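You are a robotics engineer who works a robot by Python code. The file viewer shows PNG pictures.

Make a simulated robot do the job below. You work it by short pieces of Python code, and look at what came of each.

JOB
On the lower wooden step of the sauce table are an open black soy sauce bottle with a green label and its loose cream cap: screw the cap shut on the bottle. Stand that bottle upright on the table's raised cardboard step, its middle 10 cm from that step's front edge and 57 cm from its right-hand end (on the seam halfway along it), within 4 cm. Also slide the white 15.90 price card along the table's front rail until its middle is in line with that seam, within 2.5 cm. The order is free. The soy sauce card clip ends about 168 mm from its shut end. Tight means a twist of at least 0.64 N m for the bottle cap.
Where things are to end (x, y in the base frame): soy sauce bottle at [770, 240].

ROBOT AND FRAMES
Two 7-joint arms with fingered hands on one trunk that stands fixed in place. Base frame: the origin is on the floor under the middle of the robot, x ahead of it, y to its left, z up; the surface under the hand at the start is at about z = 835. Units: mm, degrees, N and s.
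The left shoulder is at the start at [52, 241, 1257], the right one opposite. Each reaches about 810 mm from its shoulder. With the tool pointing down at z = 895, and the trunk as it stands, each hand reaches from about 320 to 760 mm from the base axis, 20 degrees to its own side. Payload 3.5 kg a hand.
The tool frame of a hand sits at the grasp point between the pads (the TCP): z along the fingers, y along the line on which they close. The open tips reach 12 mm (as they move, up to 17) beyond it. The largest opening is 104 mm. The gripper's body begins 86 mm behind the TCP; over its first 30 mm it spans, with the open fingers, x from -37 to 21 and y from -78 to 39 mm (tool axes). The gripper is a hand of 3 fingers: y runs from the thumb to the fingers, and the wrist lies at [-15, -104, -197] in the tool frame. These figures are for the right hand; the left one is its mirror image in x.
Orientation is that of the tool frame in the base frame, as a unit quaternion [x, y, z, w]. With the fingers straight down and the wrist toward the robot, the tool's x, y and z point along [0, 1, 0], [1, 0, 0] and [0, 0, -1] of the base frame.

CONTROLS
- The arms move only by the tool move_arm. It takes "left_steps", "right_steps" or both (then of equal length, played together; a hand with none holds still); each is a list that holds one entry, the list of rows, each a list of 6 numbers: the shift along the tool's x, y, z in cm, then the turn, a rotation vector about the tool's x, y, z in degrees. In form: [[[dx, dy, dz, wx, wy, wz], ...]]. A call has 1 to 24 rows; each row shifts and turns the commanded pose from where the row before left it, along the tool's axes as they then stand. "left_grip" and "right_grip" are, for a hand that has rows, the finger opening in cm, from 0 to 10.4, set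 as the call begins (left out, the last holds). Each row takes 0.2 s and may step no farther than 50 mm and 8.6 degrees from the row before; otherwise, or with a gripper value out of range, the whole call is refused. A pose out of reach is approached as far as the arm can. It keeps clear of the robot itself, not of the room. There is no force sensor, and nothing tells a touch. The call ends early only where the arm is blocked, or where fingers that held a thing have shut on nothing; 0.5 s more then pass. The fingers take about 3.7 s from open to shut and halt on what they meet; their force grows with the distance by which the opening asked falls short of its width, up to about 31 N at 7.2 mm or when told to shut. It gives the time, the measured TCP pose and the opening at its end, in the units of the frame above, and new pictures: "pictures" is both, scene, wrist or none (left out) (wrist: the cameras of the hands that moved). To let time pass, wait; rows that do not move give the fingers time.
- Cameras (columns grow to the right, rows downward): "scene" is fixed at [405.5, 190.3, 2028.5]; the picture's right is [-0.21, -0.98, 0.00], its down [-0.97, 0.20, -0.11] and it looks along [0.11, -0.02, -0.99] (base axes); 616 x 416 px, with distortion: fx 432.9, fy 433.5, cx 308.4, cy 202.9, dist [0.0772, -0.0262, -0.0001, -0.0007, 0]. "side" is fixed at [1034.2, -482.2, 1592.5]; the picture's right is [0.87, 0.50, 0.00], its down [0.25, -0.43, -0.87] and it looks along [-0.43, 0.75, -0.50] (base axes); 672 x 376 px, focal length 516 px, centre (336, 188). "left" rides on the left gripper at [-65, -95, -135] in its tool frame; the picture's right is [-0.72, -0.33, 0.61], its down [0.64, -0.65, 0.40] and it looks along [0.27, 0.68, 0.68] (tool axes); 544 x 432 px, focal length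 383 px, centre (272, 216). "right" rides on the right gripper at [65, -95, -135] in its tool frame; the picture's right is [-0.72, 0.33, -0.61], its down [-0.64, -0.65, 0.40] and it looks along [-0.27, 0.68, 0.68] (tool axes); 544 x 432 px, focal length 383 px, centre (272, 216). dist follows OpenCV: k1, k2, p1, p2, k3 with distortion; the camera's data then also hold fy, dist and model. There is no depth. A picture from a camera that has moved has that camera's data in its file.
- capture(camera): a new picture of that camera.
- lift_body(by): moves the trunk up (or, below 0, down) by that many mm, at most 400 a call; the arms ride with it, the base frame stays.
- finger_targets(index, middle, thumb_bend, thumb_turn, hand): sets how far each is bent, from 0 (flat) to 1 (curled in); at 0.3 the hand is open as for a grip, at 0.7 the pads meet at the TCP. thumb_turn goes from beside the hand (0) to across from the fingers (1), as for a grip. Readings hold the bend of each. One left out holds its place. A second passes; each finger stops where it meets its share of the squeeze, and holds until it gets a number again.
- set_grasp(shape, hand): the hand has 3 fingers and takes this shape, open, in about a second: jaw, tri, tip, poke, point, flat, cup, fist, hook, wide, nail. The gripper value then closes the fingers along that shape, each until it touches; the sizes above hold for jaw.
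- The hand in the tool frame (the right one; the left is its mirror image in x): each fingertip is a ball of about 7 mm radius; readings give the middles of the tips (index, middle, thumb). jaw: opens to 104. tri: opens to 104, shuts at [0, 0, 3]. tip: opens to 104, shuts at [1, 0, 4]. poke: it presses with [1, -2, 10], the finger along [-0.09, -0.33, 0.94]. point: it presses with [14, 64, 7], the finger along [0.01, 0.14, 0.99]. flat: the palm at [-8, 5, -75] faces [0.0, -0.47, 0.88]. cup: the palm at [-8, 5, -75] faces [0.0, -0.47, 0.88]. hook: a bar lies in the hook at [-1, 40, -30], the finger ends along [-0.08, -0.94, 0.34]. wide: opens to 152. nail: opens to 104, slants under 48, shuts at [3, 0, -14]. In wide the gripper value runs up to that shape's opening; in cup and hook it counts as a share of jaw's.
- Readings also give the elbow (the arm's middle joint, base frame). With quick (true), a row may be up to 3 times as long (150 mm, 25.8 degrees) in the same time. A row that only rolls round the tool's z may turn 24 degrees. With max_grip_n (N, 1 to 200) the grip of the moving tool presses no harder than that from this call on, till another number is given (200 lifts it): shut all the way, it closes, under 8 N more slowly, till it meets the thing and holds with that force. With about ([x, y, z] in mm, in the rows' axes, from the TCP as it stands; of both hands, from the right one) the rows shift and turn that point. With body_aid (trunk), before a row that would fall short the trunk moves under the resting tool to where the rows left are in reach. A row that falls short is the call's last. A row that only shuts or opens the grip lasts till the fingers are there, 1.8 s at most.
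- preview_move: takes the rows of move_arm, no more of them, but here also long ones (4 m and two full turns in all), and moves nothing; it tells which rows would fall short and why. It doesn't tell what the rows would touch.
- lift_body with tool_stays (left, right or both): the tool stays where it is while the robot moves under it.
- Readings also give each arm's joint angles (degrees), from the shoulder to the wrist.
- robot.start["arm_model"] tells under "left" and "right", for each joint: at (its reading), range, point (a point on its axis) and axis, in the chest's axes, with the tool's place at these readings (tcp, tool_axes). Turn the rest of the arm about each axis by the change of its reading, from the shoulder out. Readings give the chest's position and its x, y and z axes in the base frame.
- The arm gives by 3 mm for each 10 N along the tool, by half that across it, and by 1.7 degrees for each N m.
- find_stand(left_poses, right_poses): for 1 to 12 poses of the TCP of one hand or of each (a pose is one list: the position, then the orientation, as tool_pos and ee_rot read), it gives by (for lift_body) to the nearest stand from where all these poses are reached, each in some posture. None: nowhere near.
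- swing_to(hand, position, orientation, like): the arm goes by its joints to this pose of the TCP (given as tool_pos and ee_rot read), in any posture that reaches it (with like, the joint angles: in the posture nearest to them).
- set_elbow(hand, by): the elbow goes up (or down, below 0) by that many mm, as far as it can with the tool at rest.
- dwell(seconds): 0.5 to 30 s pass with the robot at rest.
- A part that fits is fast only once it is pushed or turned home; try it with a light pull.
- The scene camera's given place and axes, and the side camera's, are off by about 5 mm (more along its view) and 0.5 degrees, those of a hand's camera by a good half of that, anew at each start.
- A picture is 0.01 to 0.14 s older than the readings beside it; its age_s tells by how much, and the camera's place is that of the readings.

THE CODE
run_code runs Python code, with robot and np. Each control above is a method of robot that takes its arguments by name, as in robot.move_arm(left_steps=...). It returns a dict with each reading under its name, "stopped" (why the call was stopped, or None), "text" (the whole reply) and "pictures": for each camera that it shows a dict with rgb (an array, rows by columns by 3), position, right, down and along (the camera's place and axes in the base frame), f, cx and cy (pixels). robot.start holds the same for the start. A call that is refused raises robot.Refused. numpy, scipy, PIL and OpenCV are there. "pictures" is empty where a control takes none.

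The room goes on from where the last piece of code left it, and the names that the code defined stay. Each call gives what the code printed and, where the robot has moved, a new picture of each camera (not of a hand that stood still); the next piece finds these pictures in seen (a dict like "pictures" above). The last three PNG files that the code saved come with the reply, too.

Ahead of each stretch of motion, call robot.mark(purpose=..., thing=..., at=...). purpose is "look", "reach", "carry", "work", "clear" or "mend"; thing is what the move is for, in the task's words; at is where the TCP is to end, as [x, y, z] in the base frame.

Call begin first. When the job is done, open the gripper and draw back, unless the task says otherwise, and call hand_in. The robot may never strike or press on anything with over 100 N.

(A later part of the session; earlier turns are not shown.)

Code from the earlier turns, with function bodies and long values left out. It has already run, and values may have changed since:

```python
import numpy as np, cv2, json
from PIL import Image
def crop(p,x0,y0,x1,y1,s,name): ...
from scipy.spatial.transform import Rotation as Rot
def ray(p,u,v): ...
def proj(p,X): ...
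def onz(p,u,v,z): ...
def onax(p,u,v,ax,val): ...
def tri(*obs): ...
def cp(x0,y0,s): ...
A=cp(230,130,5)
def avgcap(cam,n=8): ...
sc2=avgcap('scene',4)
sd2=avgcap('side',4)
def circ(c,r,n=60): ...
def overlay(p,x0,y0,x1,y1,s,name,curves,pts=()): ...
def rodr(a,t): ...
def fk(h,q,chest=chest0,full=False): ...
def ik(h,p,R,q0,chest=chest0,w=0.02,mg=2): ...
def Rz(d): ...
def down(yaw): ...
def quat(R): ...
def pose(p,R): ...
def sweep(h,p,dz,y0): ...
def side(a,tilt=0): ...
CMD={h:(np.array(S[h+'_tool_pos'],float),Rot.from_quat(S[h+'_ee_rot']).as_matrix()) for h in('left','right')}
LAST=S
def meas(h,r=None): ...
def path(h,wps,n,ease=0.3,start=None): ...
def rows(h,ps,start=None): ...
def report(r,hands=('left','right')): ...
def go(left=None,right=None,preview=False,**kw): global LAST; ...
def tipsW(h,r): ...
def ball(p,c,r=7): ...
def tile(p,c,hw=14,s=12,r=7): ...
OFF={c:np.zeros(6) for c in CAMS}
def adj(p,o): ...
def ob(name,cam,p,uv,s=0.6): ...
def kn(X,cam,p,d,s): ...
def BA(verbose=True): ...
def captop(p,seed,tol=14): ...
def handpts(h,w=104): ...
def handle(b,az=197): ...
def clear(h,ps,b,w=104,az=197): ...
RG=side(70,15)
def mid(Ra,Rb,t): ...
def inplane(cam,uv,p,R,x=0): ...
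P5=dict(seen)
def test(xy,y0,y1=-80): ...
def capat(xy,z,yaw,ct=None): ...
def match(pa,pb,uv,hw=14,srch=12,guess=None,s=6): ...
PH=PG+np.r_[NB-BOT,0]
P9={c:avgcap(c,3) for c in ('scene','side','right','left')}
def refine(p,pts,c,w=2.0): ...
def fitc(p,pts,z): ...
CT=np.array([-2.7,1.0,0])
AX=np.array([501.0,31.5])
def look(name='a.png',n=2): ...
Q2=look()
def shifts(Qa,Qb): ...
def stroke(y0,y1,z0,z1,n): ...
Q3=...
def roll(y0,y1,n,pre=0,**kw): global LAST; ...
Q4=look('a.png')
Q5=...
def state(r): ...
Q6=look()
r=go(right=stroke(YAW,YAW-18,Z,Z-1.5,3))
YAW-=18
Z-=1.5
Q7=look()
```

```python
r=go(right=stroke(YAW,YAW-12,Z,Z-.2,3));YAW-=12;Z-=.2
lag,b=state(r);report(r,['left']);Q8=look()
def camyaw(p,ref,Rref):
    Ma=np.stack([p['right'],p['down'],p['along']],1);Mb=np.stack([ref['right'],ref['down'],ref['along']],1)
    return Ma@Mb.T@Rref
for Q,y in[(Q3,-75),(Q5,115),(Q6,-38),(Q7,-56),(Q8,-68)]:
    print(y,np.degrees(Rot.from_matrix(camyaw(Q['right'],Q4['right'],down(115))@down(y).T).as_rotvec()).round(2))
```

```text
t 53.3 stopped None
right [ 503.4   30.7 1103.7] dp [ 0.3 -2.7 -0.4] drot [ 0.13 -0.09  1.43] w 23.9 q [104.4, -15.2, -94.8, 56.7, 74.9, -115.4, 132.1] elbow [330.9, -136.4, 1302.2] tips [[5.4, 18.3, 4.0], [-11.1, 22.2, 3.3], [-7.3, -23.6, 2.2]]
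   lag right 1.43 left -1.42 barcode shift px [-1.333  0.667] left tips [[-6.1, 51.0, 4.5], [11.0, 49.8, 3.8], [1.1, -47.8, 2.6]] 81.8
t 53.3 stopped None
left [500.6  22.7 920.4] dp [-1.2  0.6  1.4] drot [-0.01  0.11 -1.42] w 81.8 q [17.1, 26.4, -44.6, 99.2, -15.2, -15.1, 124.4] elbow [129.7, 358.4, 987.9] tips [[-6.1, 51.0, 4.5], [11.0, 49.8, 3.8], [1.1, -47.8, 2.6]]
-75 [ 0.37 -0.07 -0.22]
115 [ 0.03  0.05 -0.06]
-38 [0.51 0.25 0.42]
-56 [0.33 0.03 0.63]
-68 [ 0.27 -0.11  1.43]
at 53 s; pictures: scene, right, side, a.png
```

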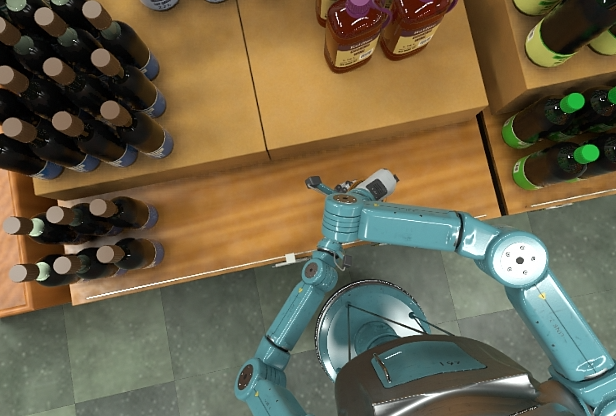

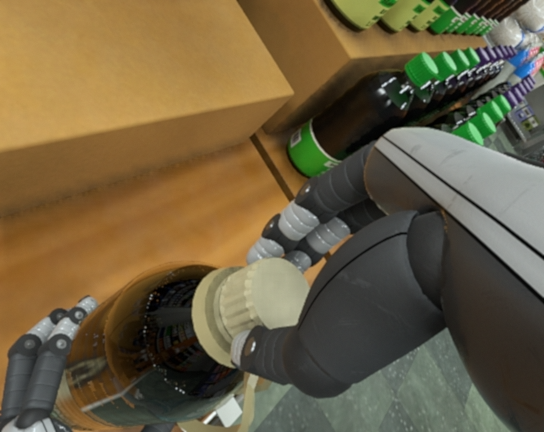

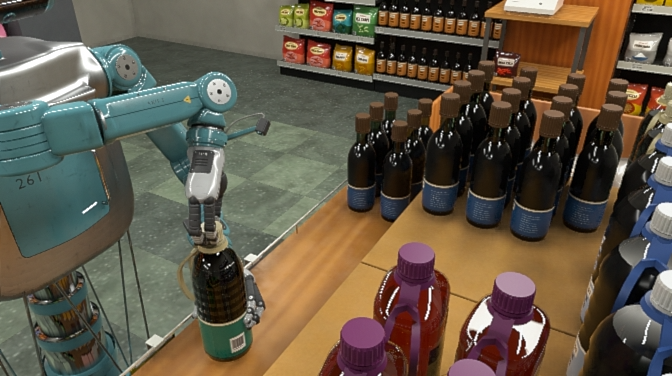

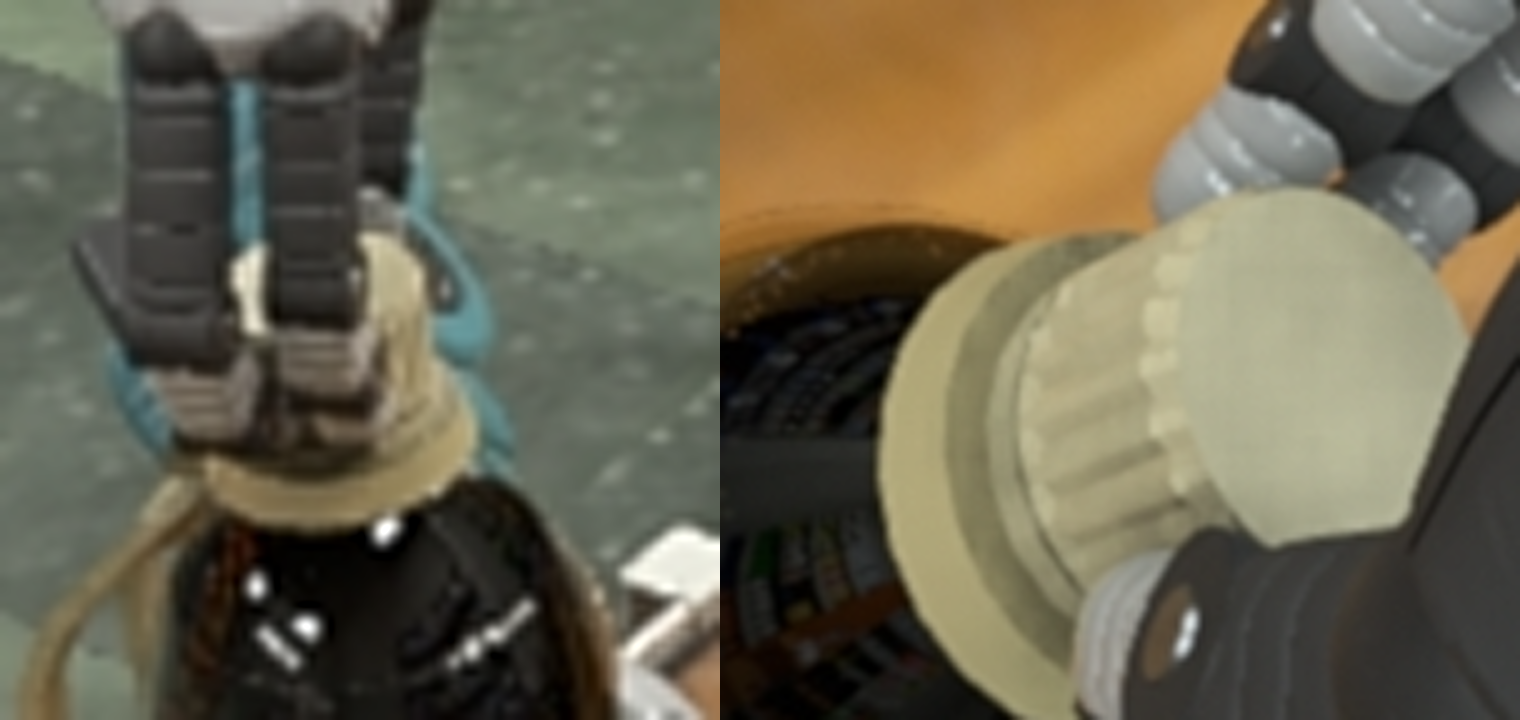

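```python
Rr=[CMD['right']]*4+path('right',[capat(AX,1140,-52),([470,-170,1185],down(0))],11)
pv=go(right=Rr,preview=True)
if 'every row' in pv['text']:
    robot.mark(purpose="clear",thing="cream cap",at=[470,-170,1185])
    r=go(right=Rr,right_grip=7.0);report(r,['left'])
    s=avgcap('side',3);c=avgcap('scene',3)
    crop(s,175,200,275,370,6,'a.png');crop(c,320,165,400,240,10,'b.png');P10={'side':s,'scene':c}
```

```text
right max step 4.32 8.17
every row is in reach
right fingertips at the last pose, as now bent (base frame): [[490.0, -165.0, 1179.0], [493.0, -182.0, 1179.0], [448.0, -178.0, 1181.0]]
t 57.9 stopped None
right [ 472.4 -171.  1183.3] dp [ 2.4 -1.  -1.7] drot [0.   0.16 0.16] w 69.3 q [115.4, 47.4, -88.7, 119.6, 74.9, -85.9, 72.5] elbow [264.5, -443.5, 1336.6] tips [[6.4, 42.0, 4.5], [-11.2, 41.6, 3.7], [0.3, -42.8, 2.9]]
t 57.9 stopped None
left [501.1  23.8 921.2] dp [-0.7  1.7  2.2] drot [ 0.11  0.01 -0.08] w 82.3 q [15.7, 25.3, -43.3, 99.5, -16.8, -16.0, 124.3] elbow [126.6, 349.0, 984.1] tips [[-5.5, 49.5, 4.1], [11.9, 49.9, 3.9], [0.5, -48.5, 3.1]]
at 58 s; pictures: scene, right, side, a.png, b.png
```

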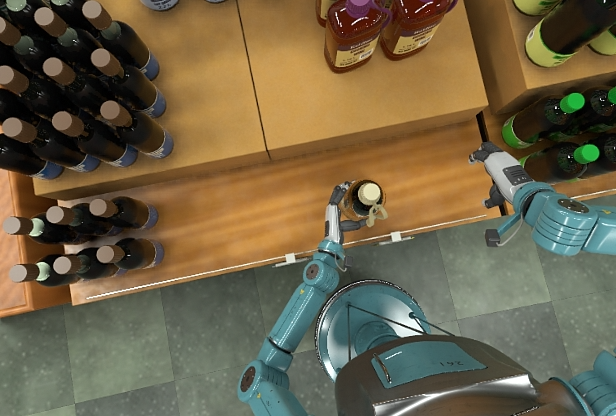

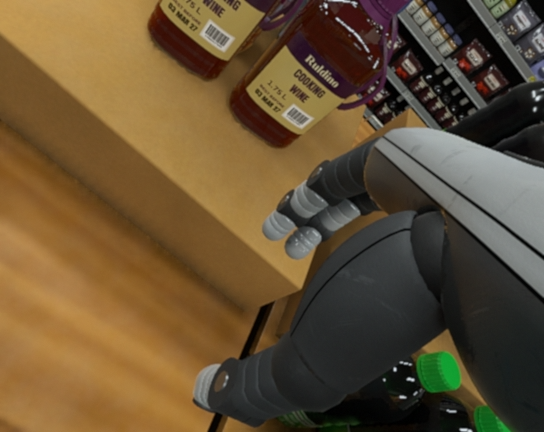

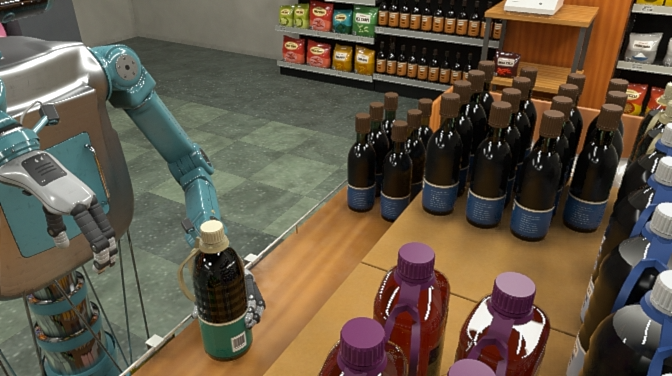

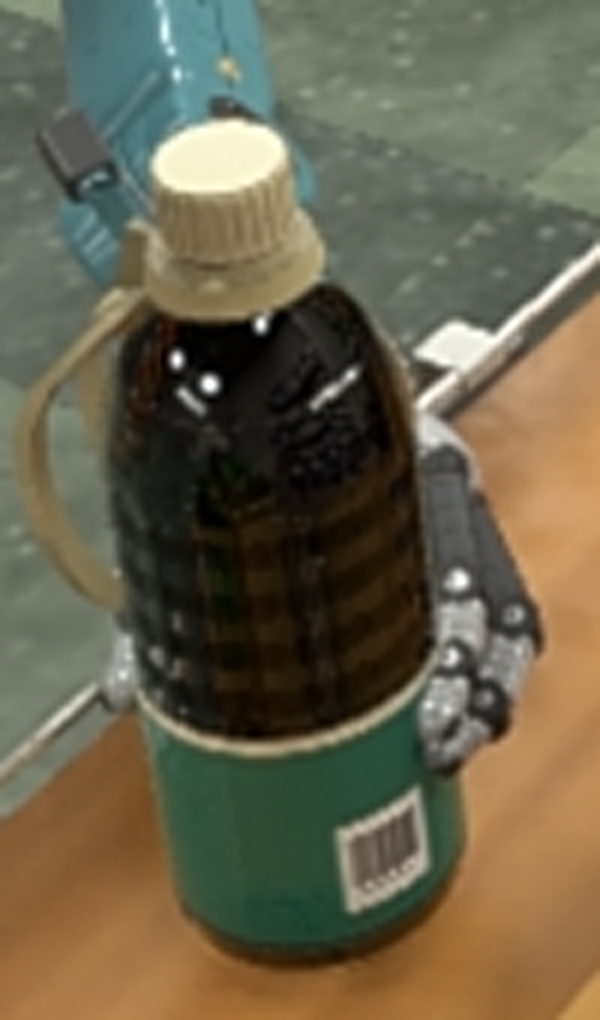

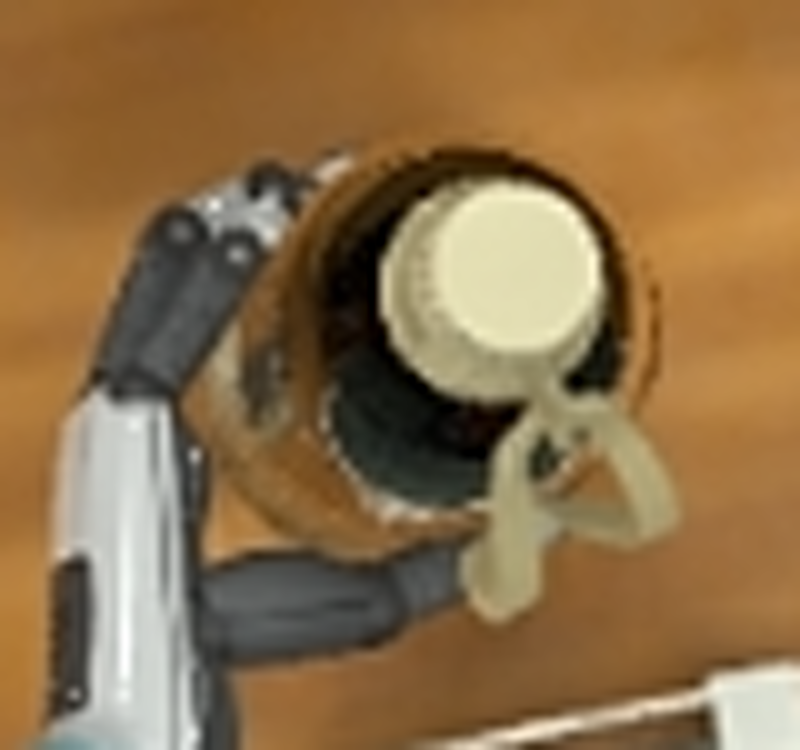

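```python
l10=avgcap('left',2)
Image.fromarray(np.hstack([P5['left']['rgb'],P9['left']['rgb'],l10['rgb']])).save('a.png')
print(tri((adj(s,OFF['side']),*cp(175,200,6)(219,157)),(adj(c,OFF['scene']),*cp(320,165,10)(517,267))))
RT=side(45,15);zt=side(45)[:,2]
PTG=np.array([770,240,919+125.])+7*zt-1.0*RT[:,1]-[0,1.5,0]
L=path('left',[(PH+[1,3,35],RG),([560,115,1062],side(60,15)),([680,195,1074],side(50,15)),(PTG+[0,0,16],RT)],24,ease=.35)
for p,R in L: print(p.round(0),'bottle front',round(p[0]+45),'bottom',round(p[2]-88))
pv=go(left=L+[(PTG,RT),(PTG-45*zt,RT),(PTG-90*zt,RT)],preview=True)
```

```text
(array([ 499.6,   31.9, 1113.5]), [0.3, 0.3])
[502.  22. 923.] bottle front 547 bottom 835
[502.  23. 931.] bottle front 547 bottom 843
[502.  23. 941.] bottle front 547 bottom 853
[503.  25. 953.] bottle front 548 bottom 865
[504.  28. 967.] bottle front 549 bottom 879
[508.  36. 985.] bottle front 553 bottom 897
[ 515.   48. 1005.] bottle front 560 bottom 917
[ 525.   65. 1026.] bottle front 570 bottom 938
[ 536.   84. 1044.] bottle front 581 bottom 956
[ 549.  102. 1056.] bottle front 594 bottom 968
[ 563.  118. 1063.] bottle front 608 bottom 975
[ 579.  133. 1066.] bottle front 624 bottom 978
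[ 599.  148. 1069.] bottle front 644 bottom 981
[ 621.  162. 1071.] bottle front 666 bottom 983
[ 644.  176. 1073.] bottle front 689 bottom 985
[ 668.  189. 1074.] bottle front 713 bottom 986
[ 690.  200. 1074.] bottle front 735 bottom 986
[ 710.  209. 1072.] bottle front 755 bottom 984
[ 727.  216. 1070.] bottle front 772 bottom 982
[ 742.  222. 1067.] bottle front 787 bottom 979
[ 754.  226. 1065.] bottle front 799 bottom 977
[ 764.  230. 1062.] bottle front 809 bottom 974
[ 770.  232. 1061.] bottle front 815 bottom 973
[ 774.  233. 1060.] bottle front 819 bottom 972
left max step 4.5 1.74
Traceback (most recent call last):
  File "code37", line 9, in <module>
    pv=go(left=L+[(PTG,RT),(PTG-45*zt,RT),(PTG-90*zt,RT)],preview=True)
  File "code6", line 35, in go
    r=robot.preview_move(**a);print(r['text']);return r
Refused: the rows must be a list of 1 to 24 entries
at 58 s; pictures: a.png
```

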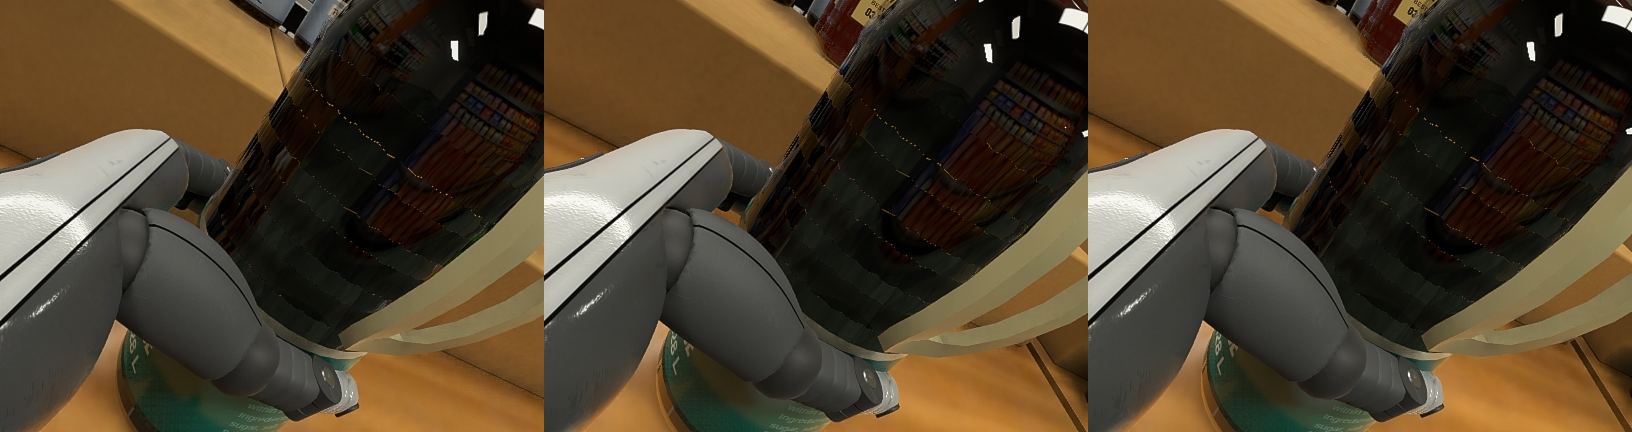

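```python
pv=go(left=L[1::2]+[(PTG,RT),(PTG-45*zt,RT),(PTG-90*zt,RT)],preview=True)
if 'every row' in pv['text']:
    robot.mark(purpose="carry",thing="soy sauce bottle",at=PTG.round(0).tolist())
    r=go(left=L)
    s=adj(avgcap('side',2),OFF['side']);c=adj(avgcap('scene',2),OFF['scene']);rr=avgcap('right',1)
    cv=[circ([770,240,z+138],45) for z in (845,935,1015)]+[circ([770,240,1112+138],17.6)]
    overlay(s,340,110,480,340,5,'a.png',cv);overlay(c,200,20,320,160,6,'b.png',cv)
    overlay(rr,0,0,544,432,2,'c.png',cv)
```

```text
left max step 5.42 3.48
every row is in reach
left fingertips at the last pose, as now bent (base frame): [[750.0, 330.0, 1048.0], [747.0, 333.0, 1032.0], [679.0, 262.0, 1043.0]]
t 63.8 stopped None
left [ 773.5  233.2 1059. ] dp [-0.7  0.4 -1. ] drot [ 0.27  0.03 -0.32] w 81.3 q [59.1, 27.0, -46.4, 57.1, 13.5, -16.5, 118.4] elbow [290.1, 358.6, 1110.5] tips [[-3.7, 51.1, 4.1], [11.9, 49.9, 3.9], [1.7, -46.4, 2.2]]
at 64 s; pictures: scene, left, side, a.png, b.png, c.png
```

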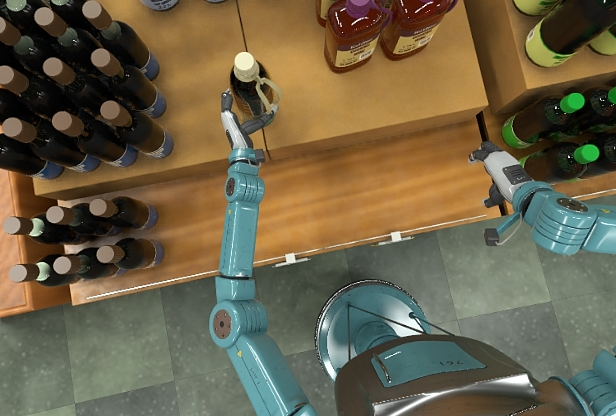

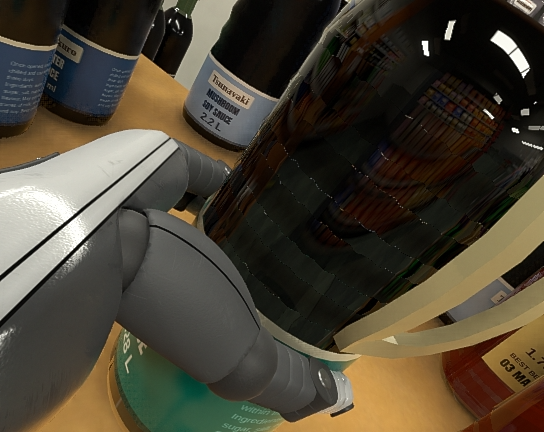

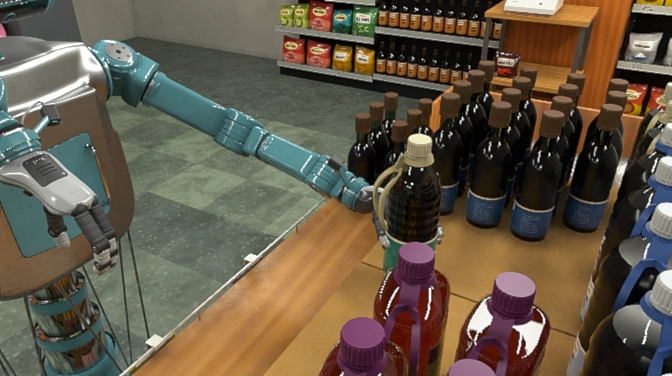

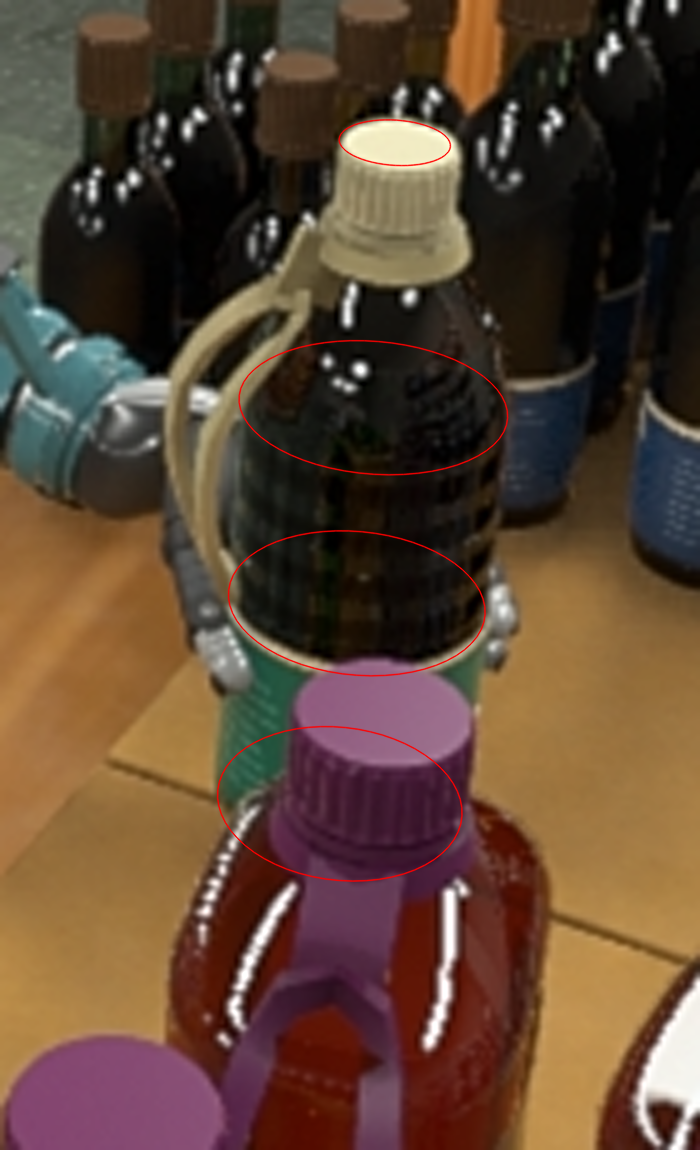

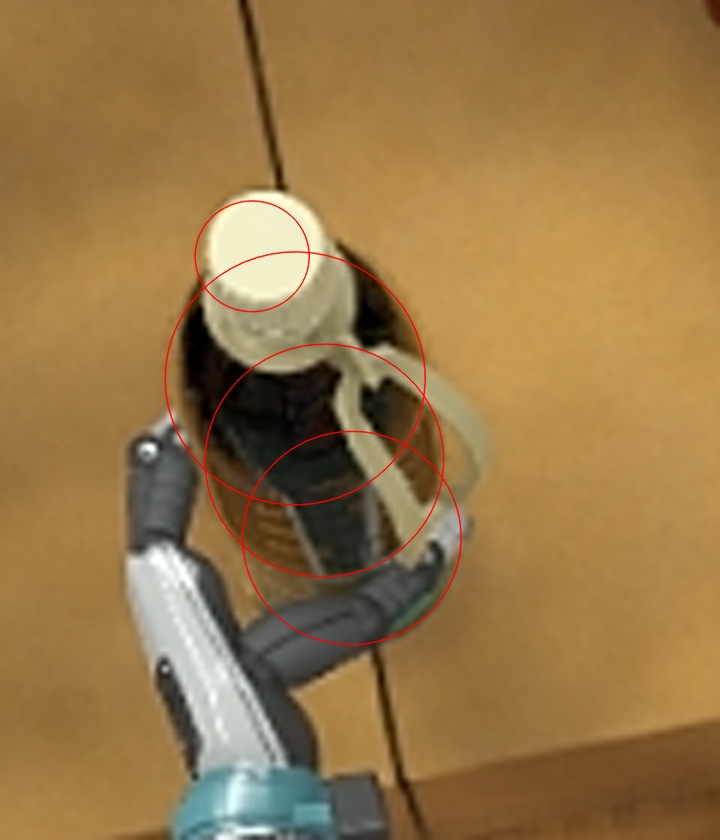

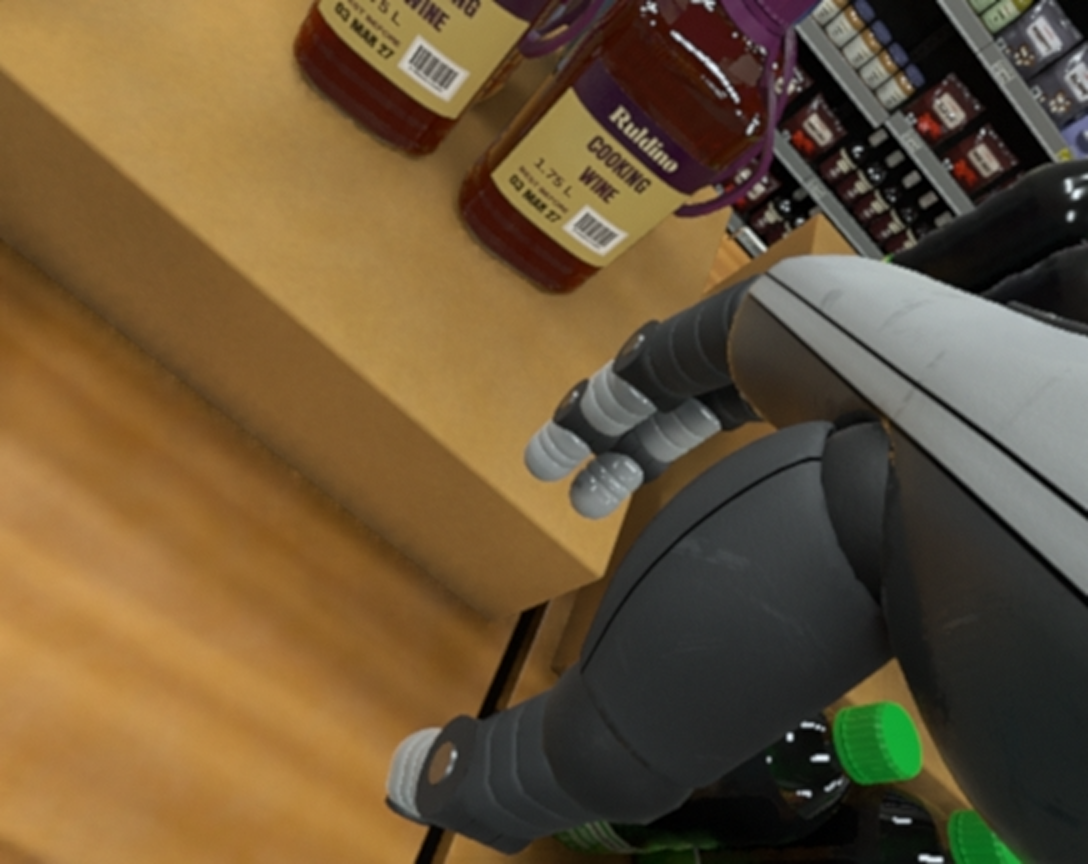

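```python
P11=dict(seen)
r=go(left=path('left',[(PTG,RT)],5))
s2=avgcap('side',2);l2_=avgcap('left',1)
print('cap shift px',match(P11['side'],s2,(419,150),12,14)[0]-[419,150],'for 16 mm:',proj(s,[770,240,1225])-proj(s,[770,240,1241]))
Image.fromarray(np.hstack([P11['left']['rgb'],l2_['rgb']])).save('a.png')
```

```text
t 65.1 stopped None
left [ 772.7  232.9 1049. ] dp [-1.5  0.1  5. ] drot [ 0.03 -0.41 -0.05] w 81.2 q [58.2, 25.7, -45.1, 54.5, 12.1, -14.0, 118.1] elbow [290.3, 355.6, 1105.1] tips [[-5.8, 50.7, 3.9], [11.3, 49.8, 3.9], [-1.2, -46.8, 2.6]]
cap shift px [-1.167  2.167] for 16 mm: [[-0.756  8.98 ]]
at 65 s; pictures: scene, left, side, a.png
```

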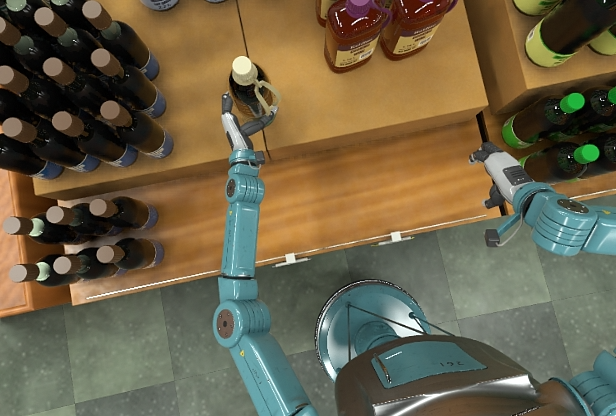

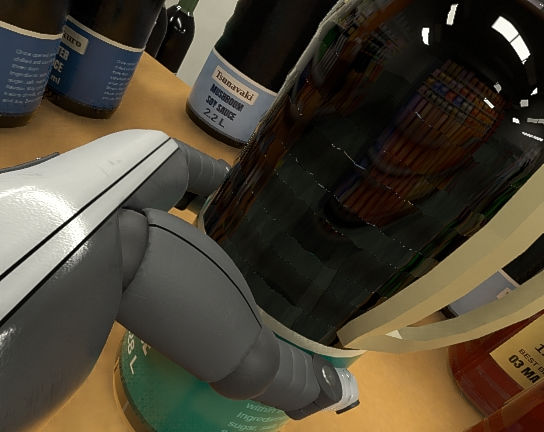

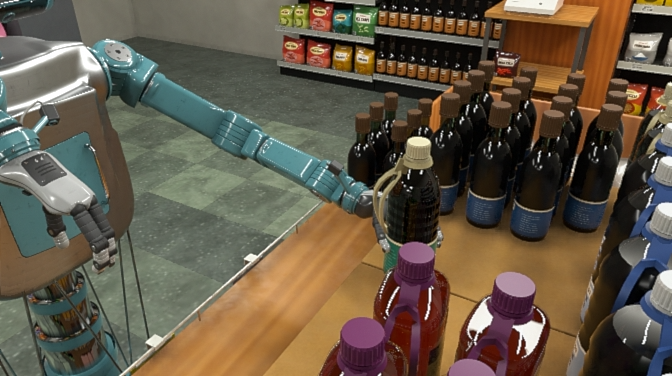

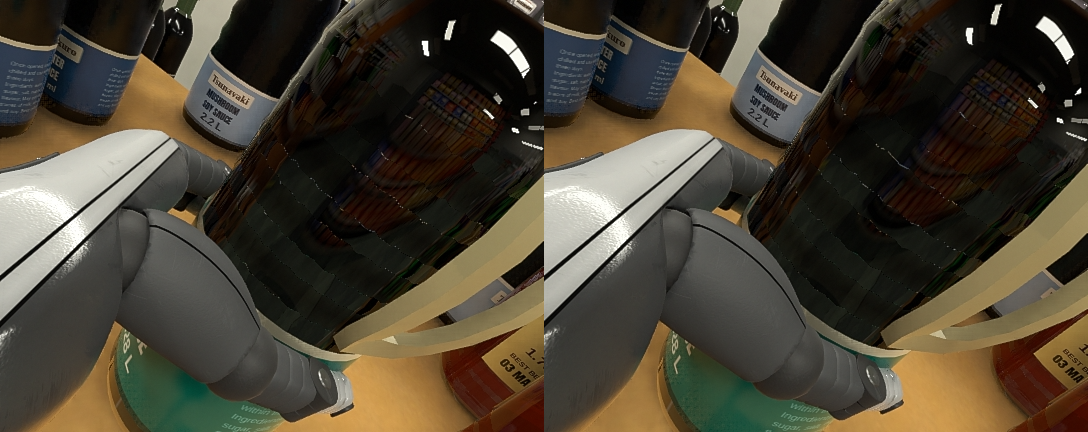

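```python
p0=PTG+[0,0,3];pe=p0-95*zt+[-75,5,25]
robot.mark(purpose="clear",thing="soy sauce bottle",at=pe.round(0).tolist())
L=[(p0,RT)]*5+path('left',[(p0-65*zt,RT),(pe,RT)],11,start=(p0,RT))
r=go(left=L,left_grip=10.4)
s=adj(avgcap('side',3),OFF['side']);c=adj(avgcap('scene',3),OFF['scene'])
crop(s,360,120,470,300,6,'a.png')
overlay(c,200,30,430,280,4,'b.png',[np.array([[900,241,961],[672,241,961],[672,241,835],[394,241,835]])],[[394,241,869]])
Image.fromarray(np.vstack([np.abs(c['rgb'].astype(int)-sc2['rgb']).clip(0,127).astype(np.uint8)*2,(np.abs(s['rgb'].astype(int)-sd2['rgb']).clip(0,127).astype(np.uint8)*2)[:,56:]])).save('c.png')
a=captop(s,(418,141),30)[0];b=captop(c,(241,65),30)[0]
print('cap top',tri((s,*a),(c,*b)))
m=match(sc2,c,A(540.5,592.5),6,8,guess=(290,258));print('clip',m,onz(c,*m[0],869),'was',onz(c,*A(540.5,592.5),869))
print('yellow clip',match(sc2,c,A(830,533),6,8),A(830,533))
```

```text
t 69.4 stopped None
left [ 632.3  306.7 1070.6] dp [ 0.2  1.7 -1.4] drot [ 0.25  0.12 -0.06] w 96.5 q [32.0, 53.1, -31.5, 99.7, 11.0, -26.3, 128.8] elbow [160.1, 471.6, 1097.9] tips [[-6.3, 58.0, 2.9], [11.1, 58.6, 3.6], [-0.6, -59.6, 0.9]]
cap top (array([ 767.1,  238.2, 1242.7]), [0.9, 0.9])
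clip (array([290.2  , 257.767]), 0.97) [395.047 239.565 869.   ] was [394.468 110.723 869.   ]
yellow clip (array([395.6, 236.2]), 1.0) (395.6, 236.2)
at 73 s; pictures: scene, left, side, a.png, b.png, c.png
```

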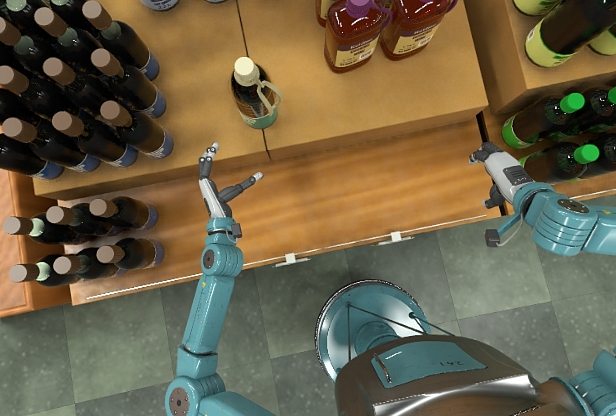

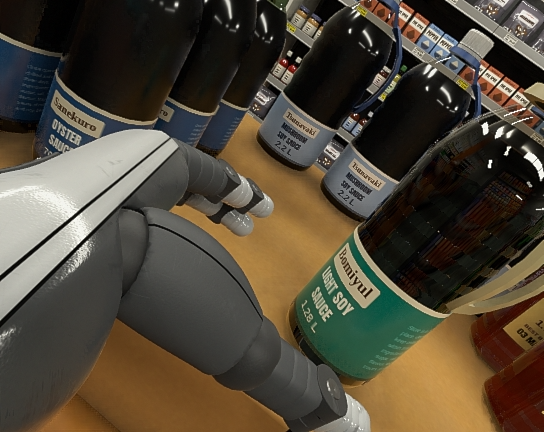

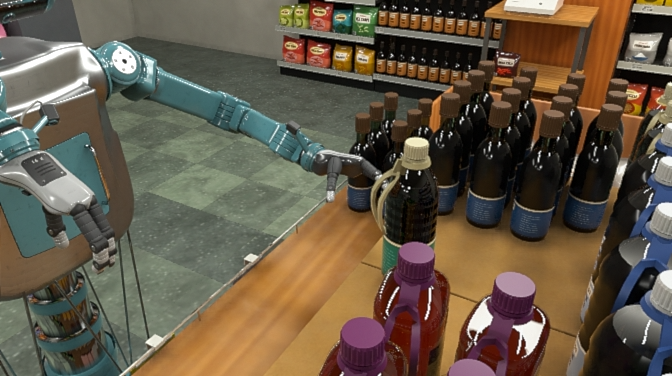

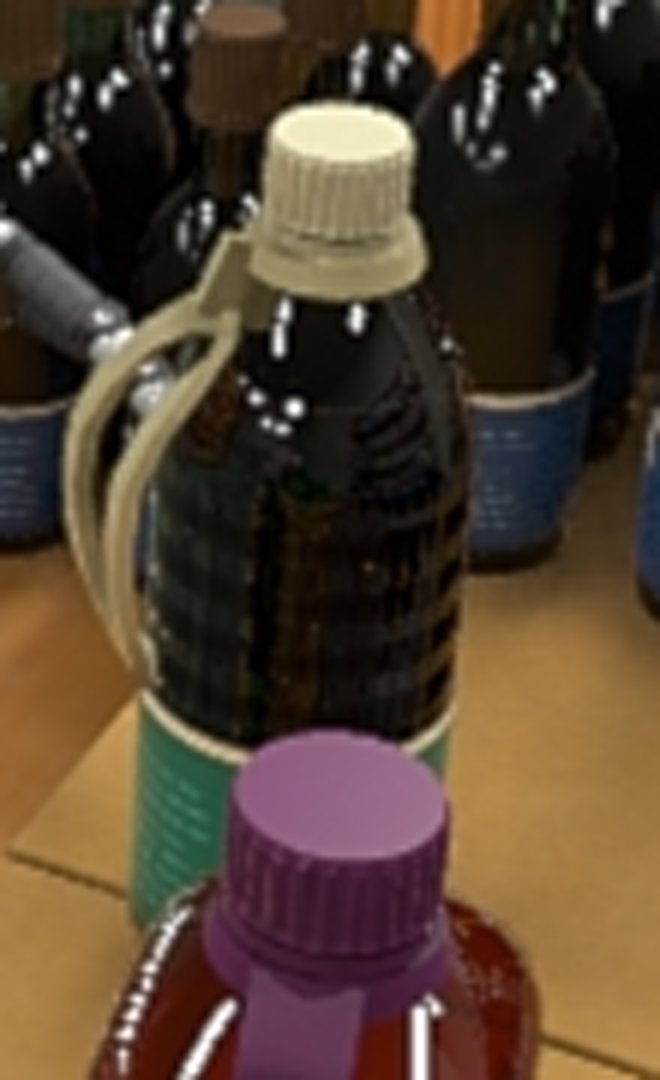

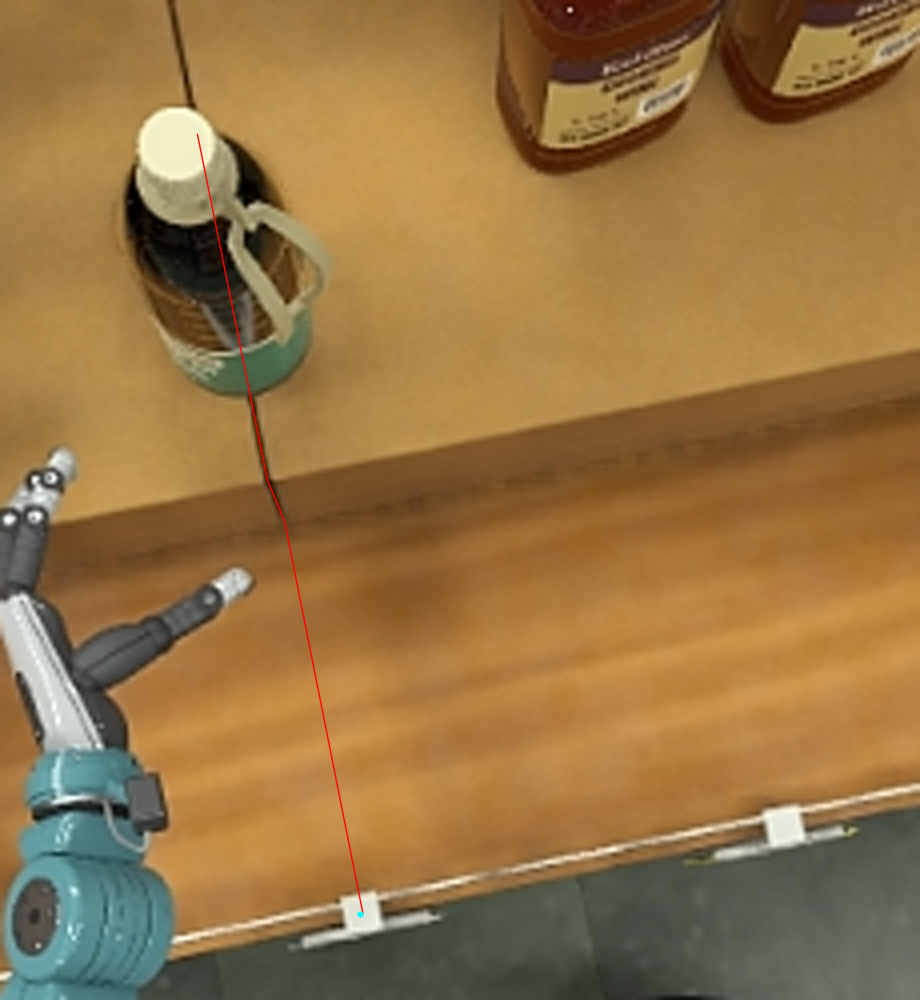

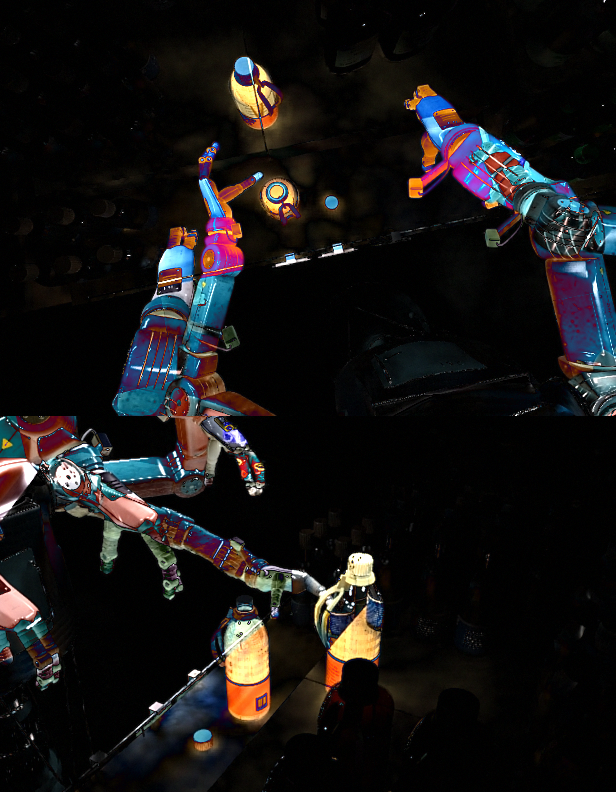

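Request:
hand_in()

```text
Handed in.
```

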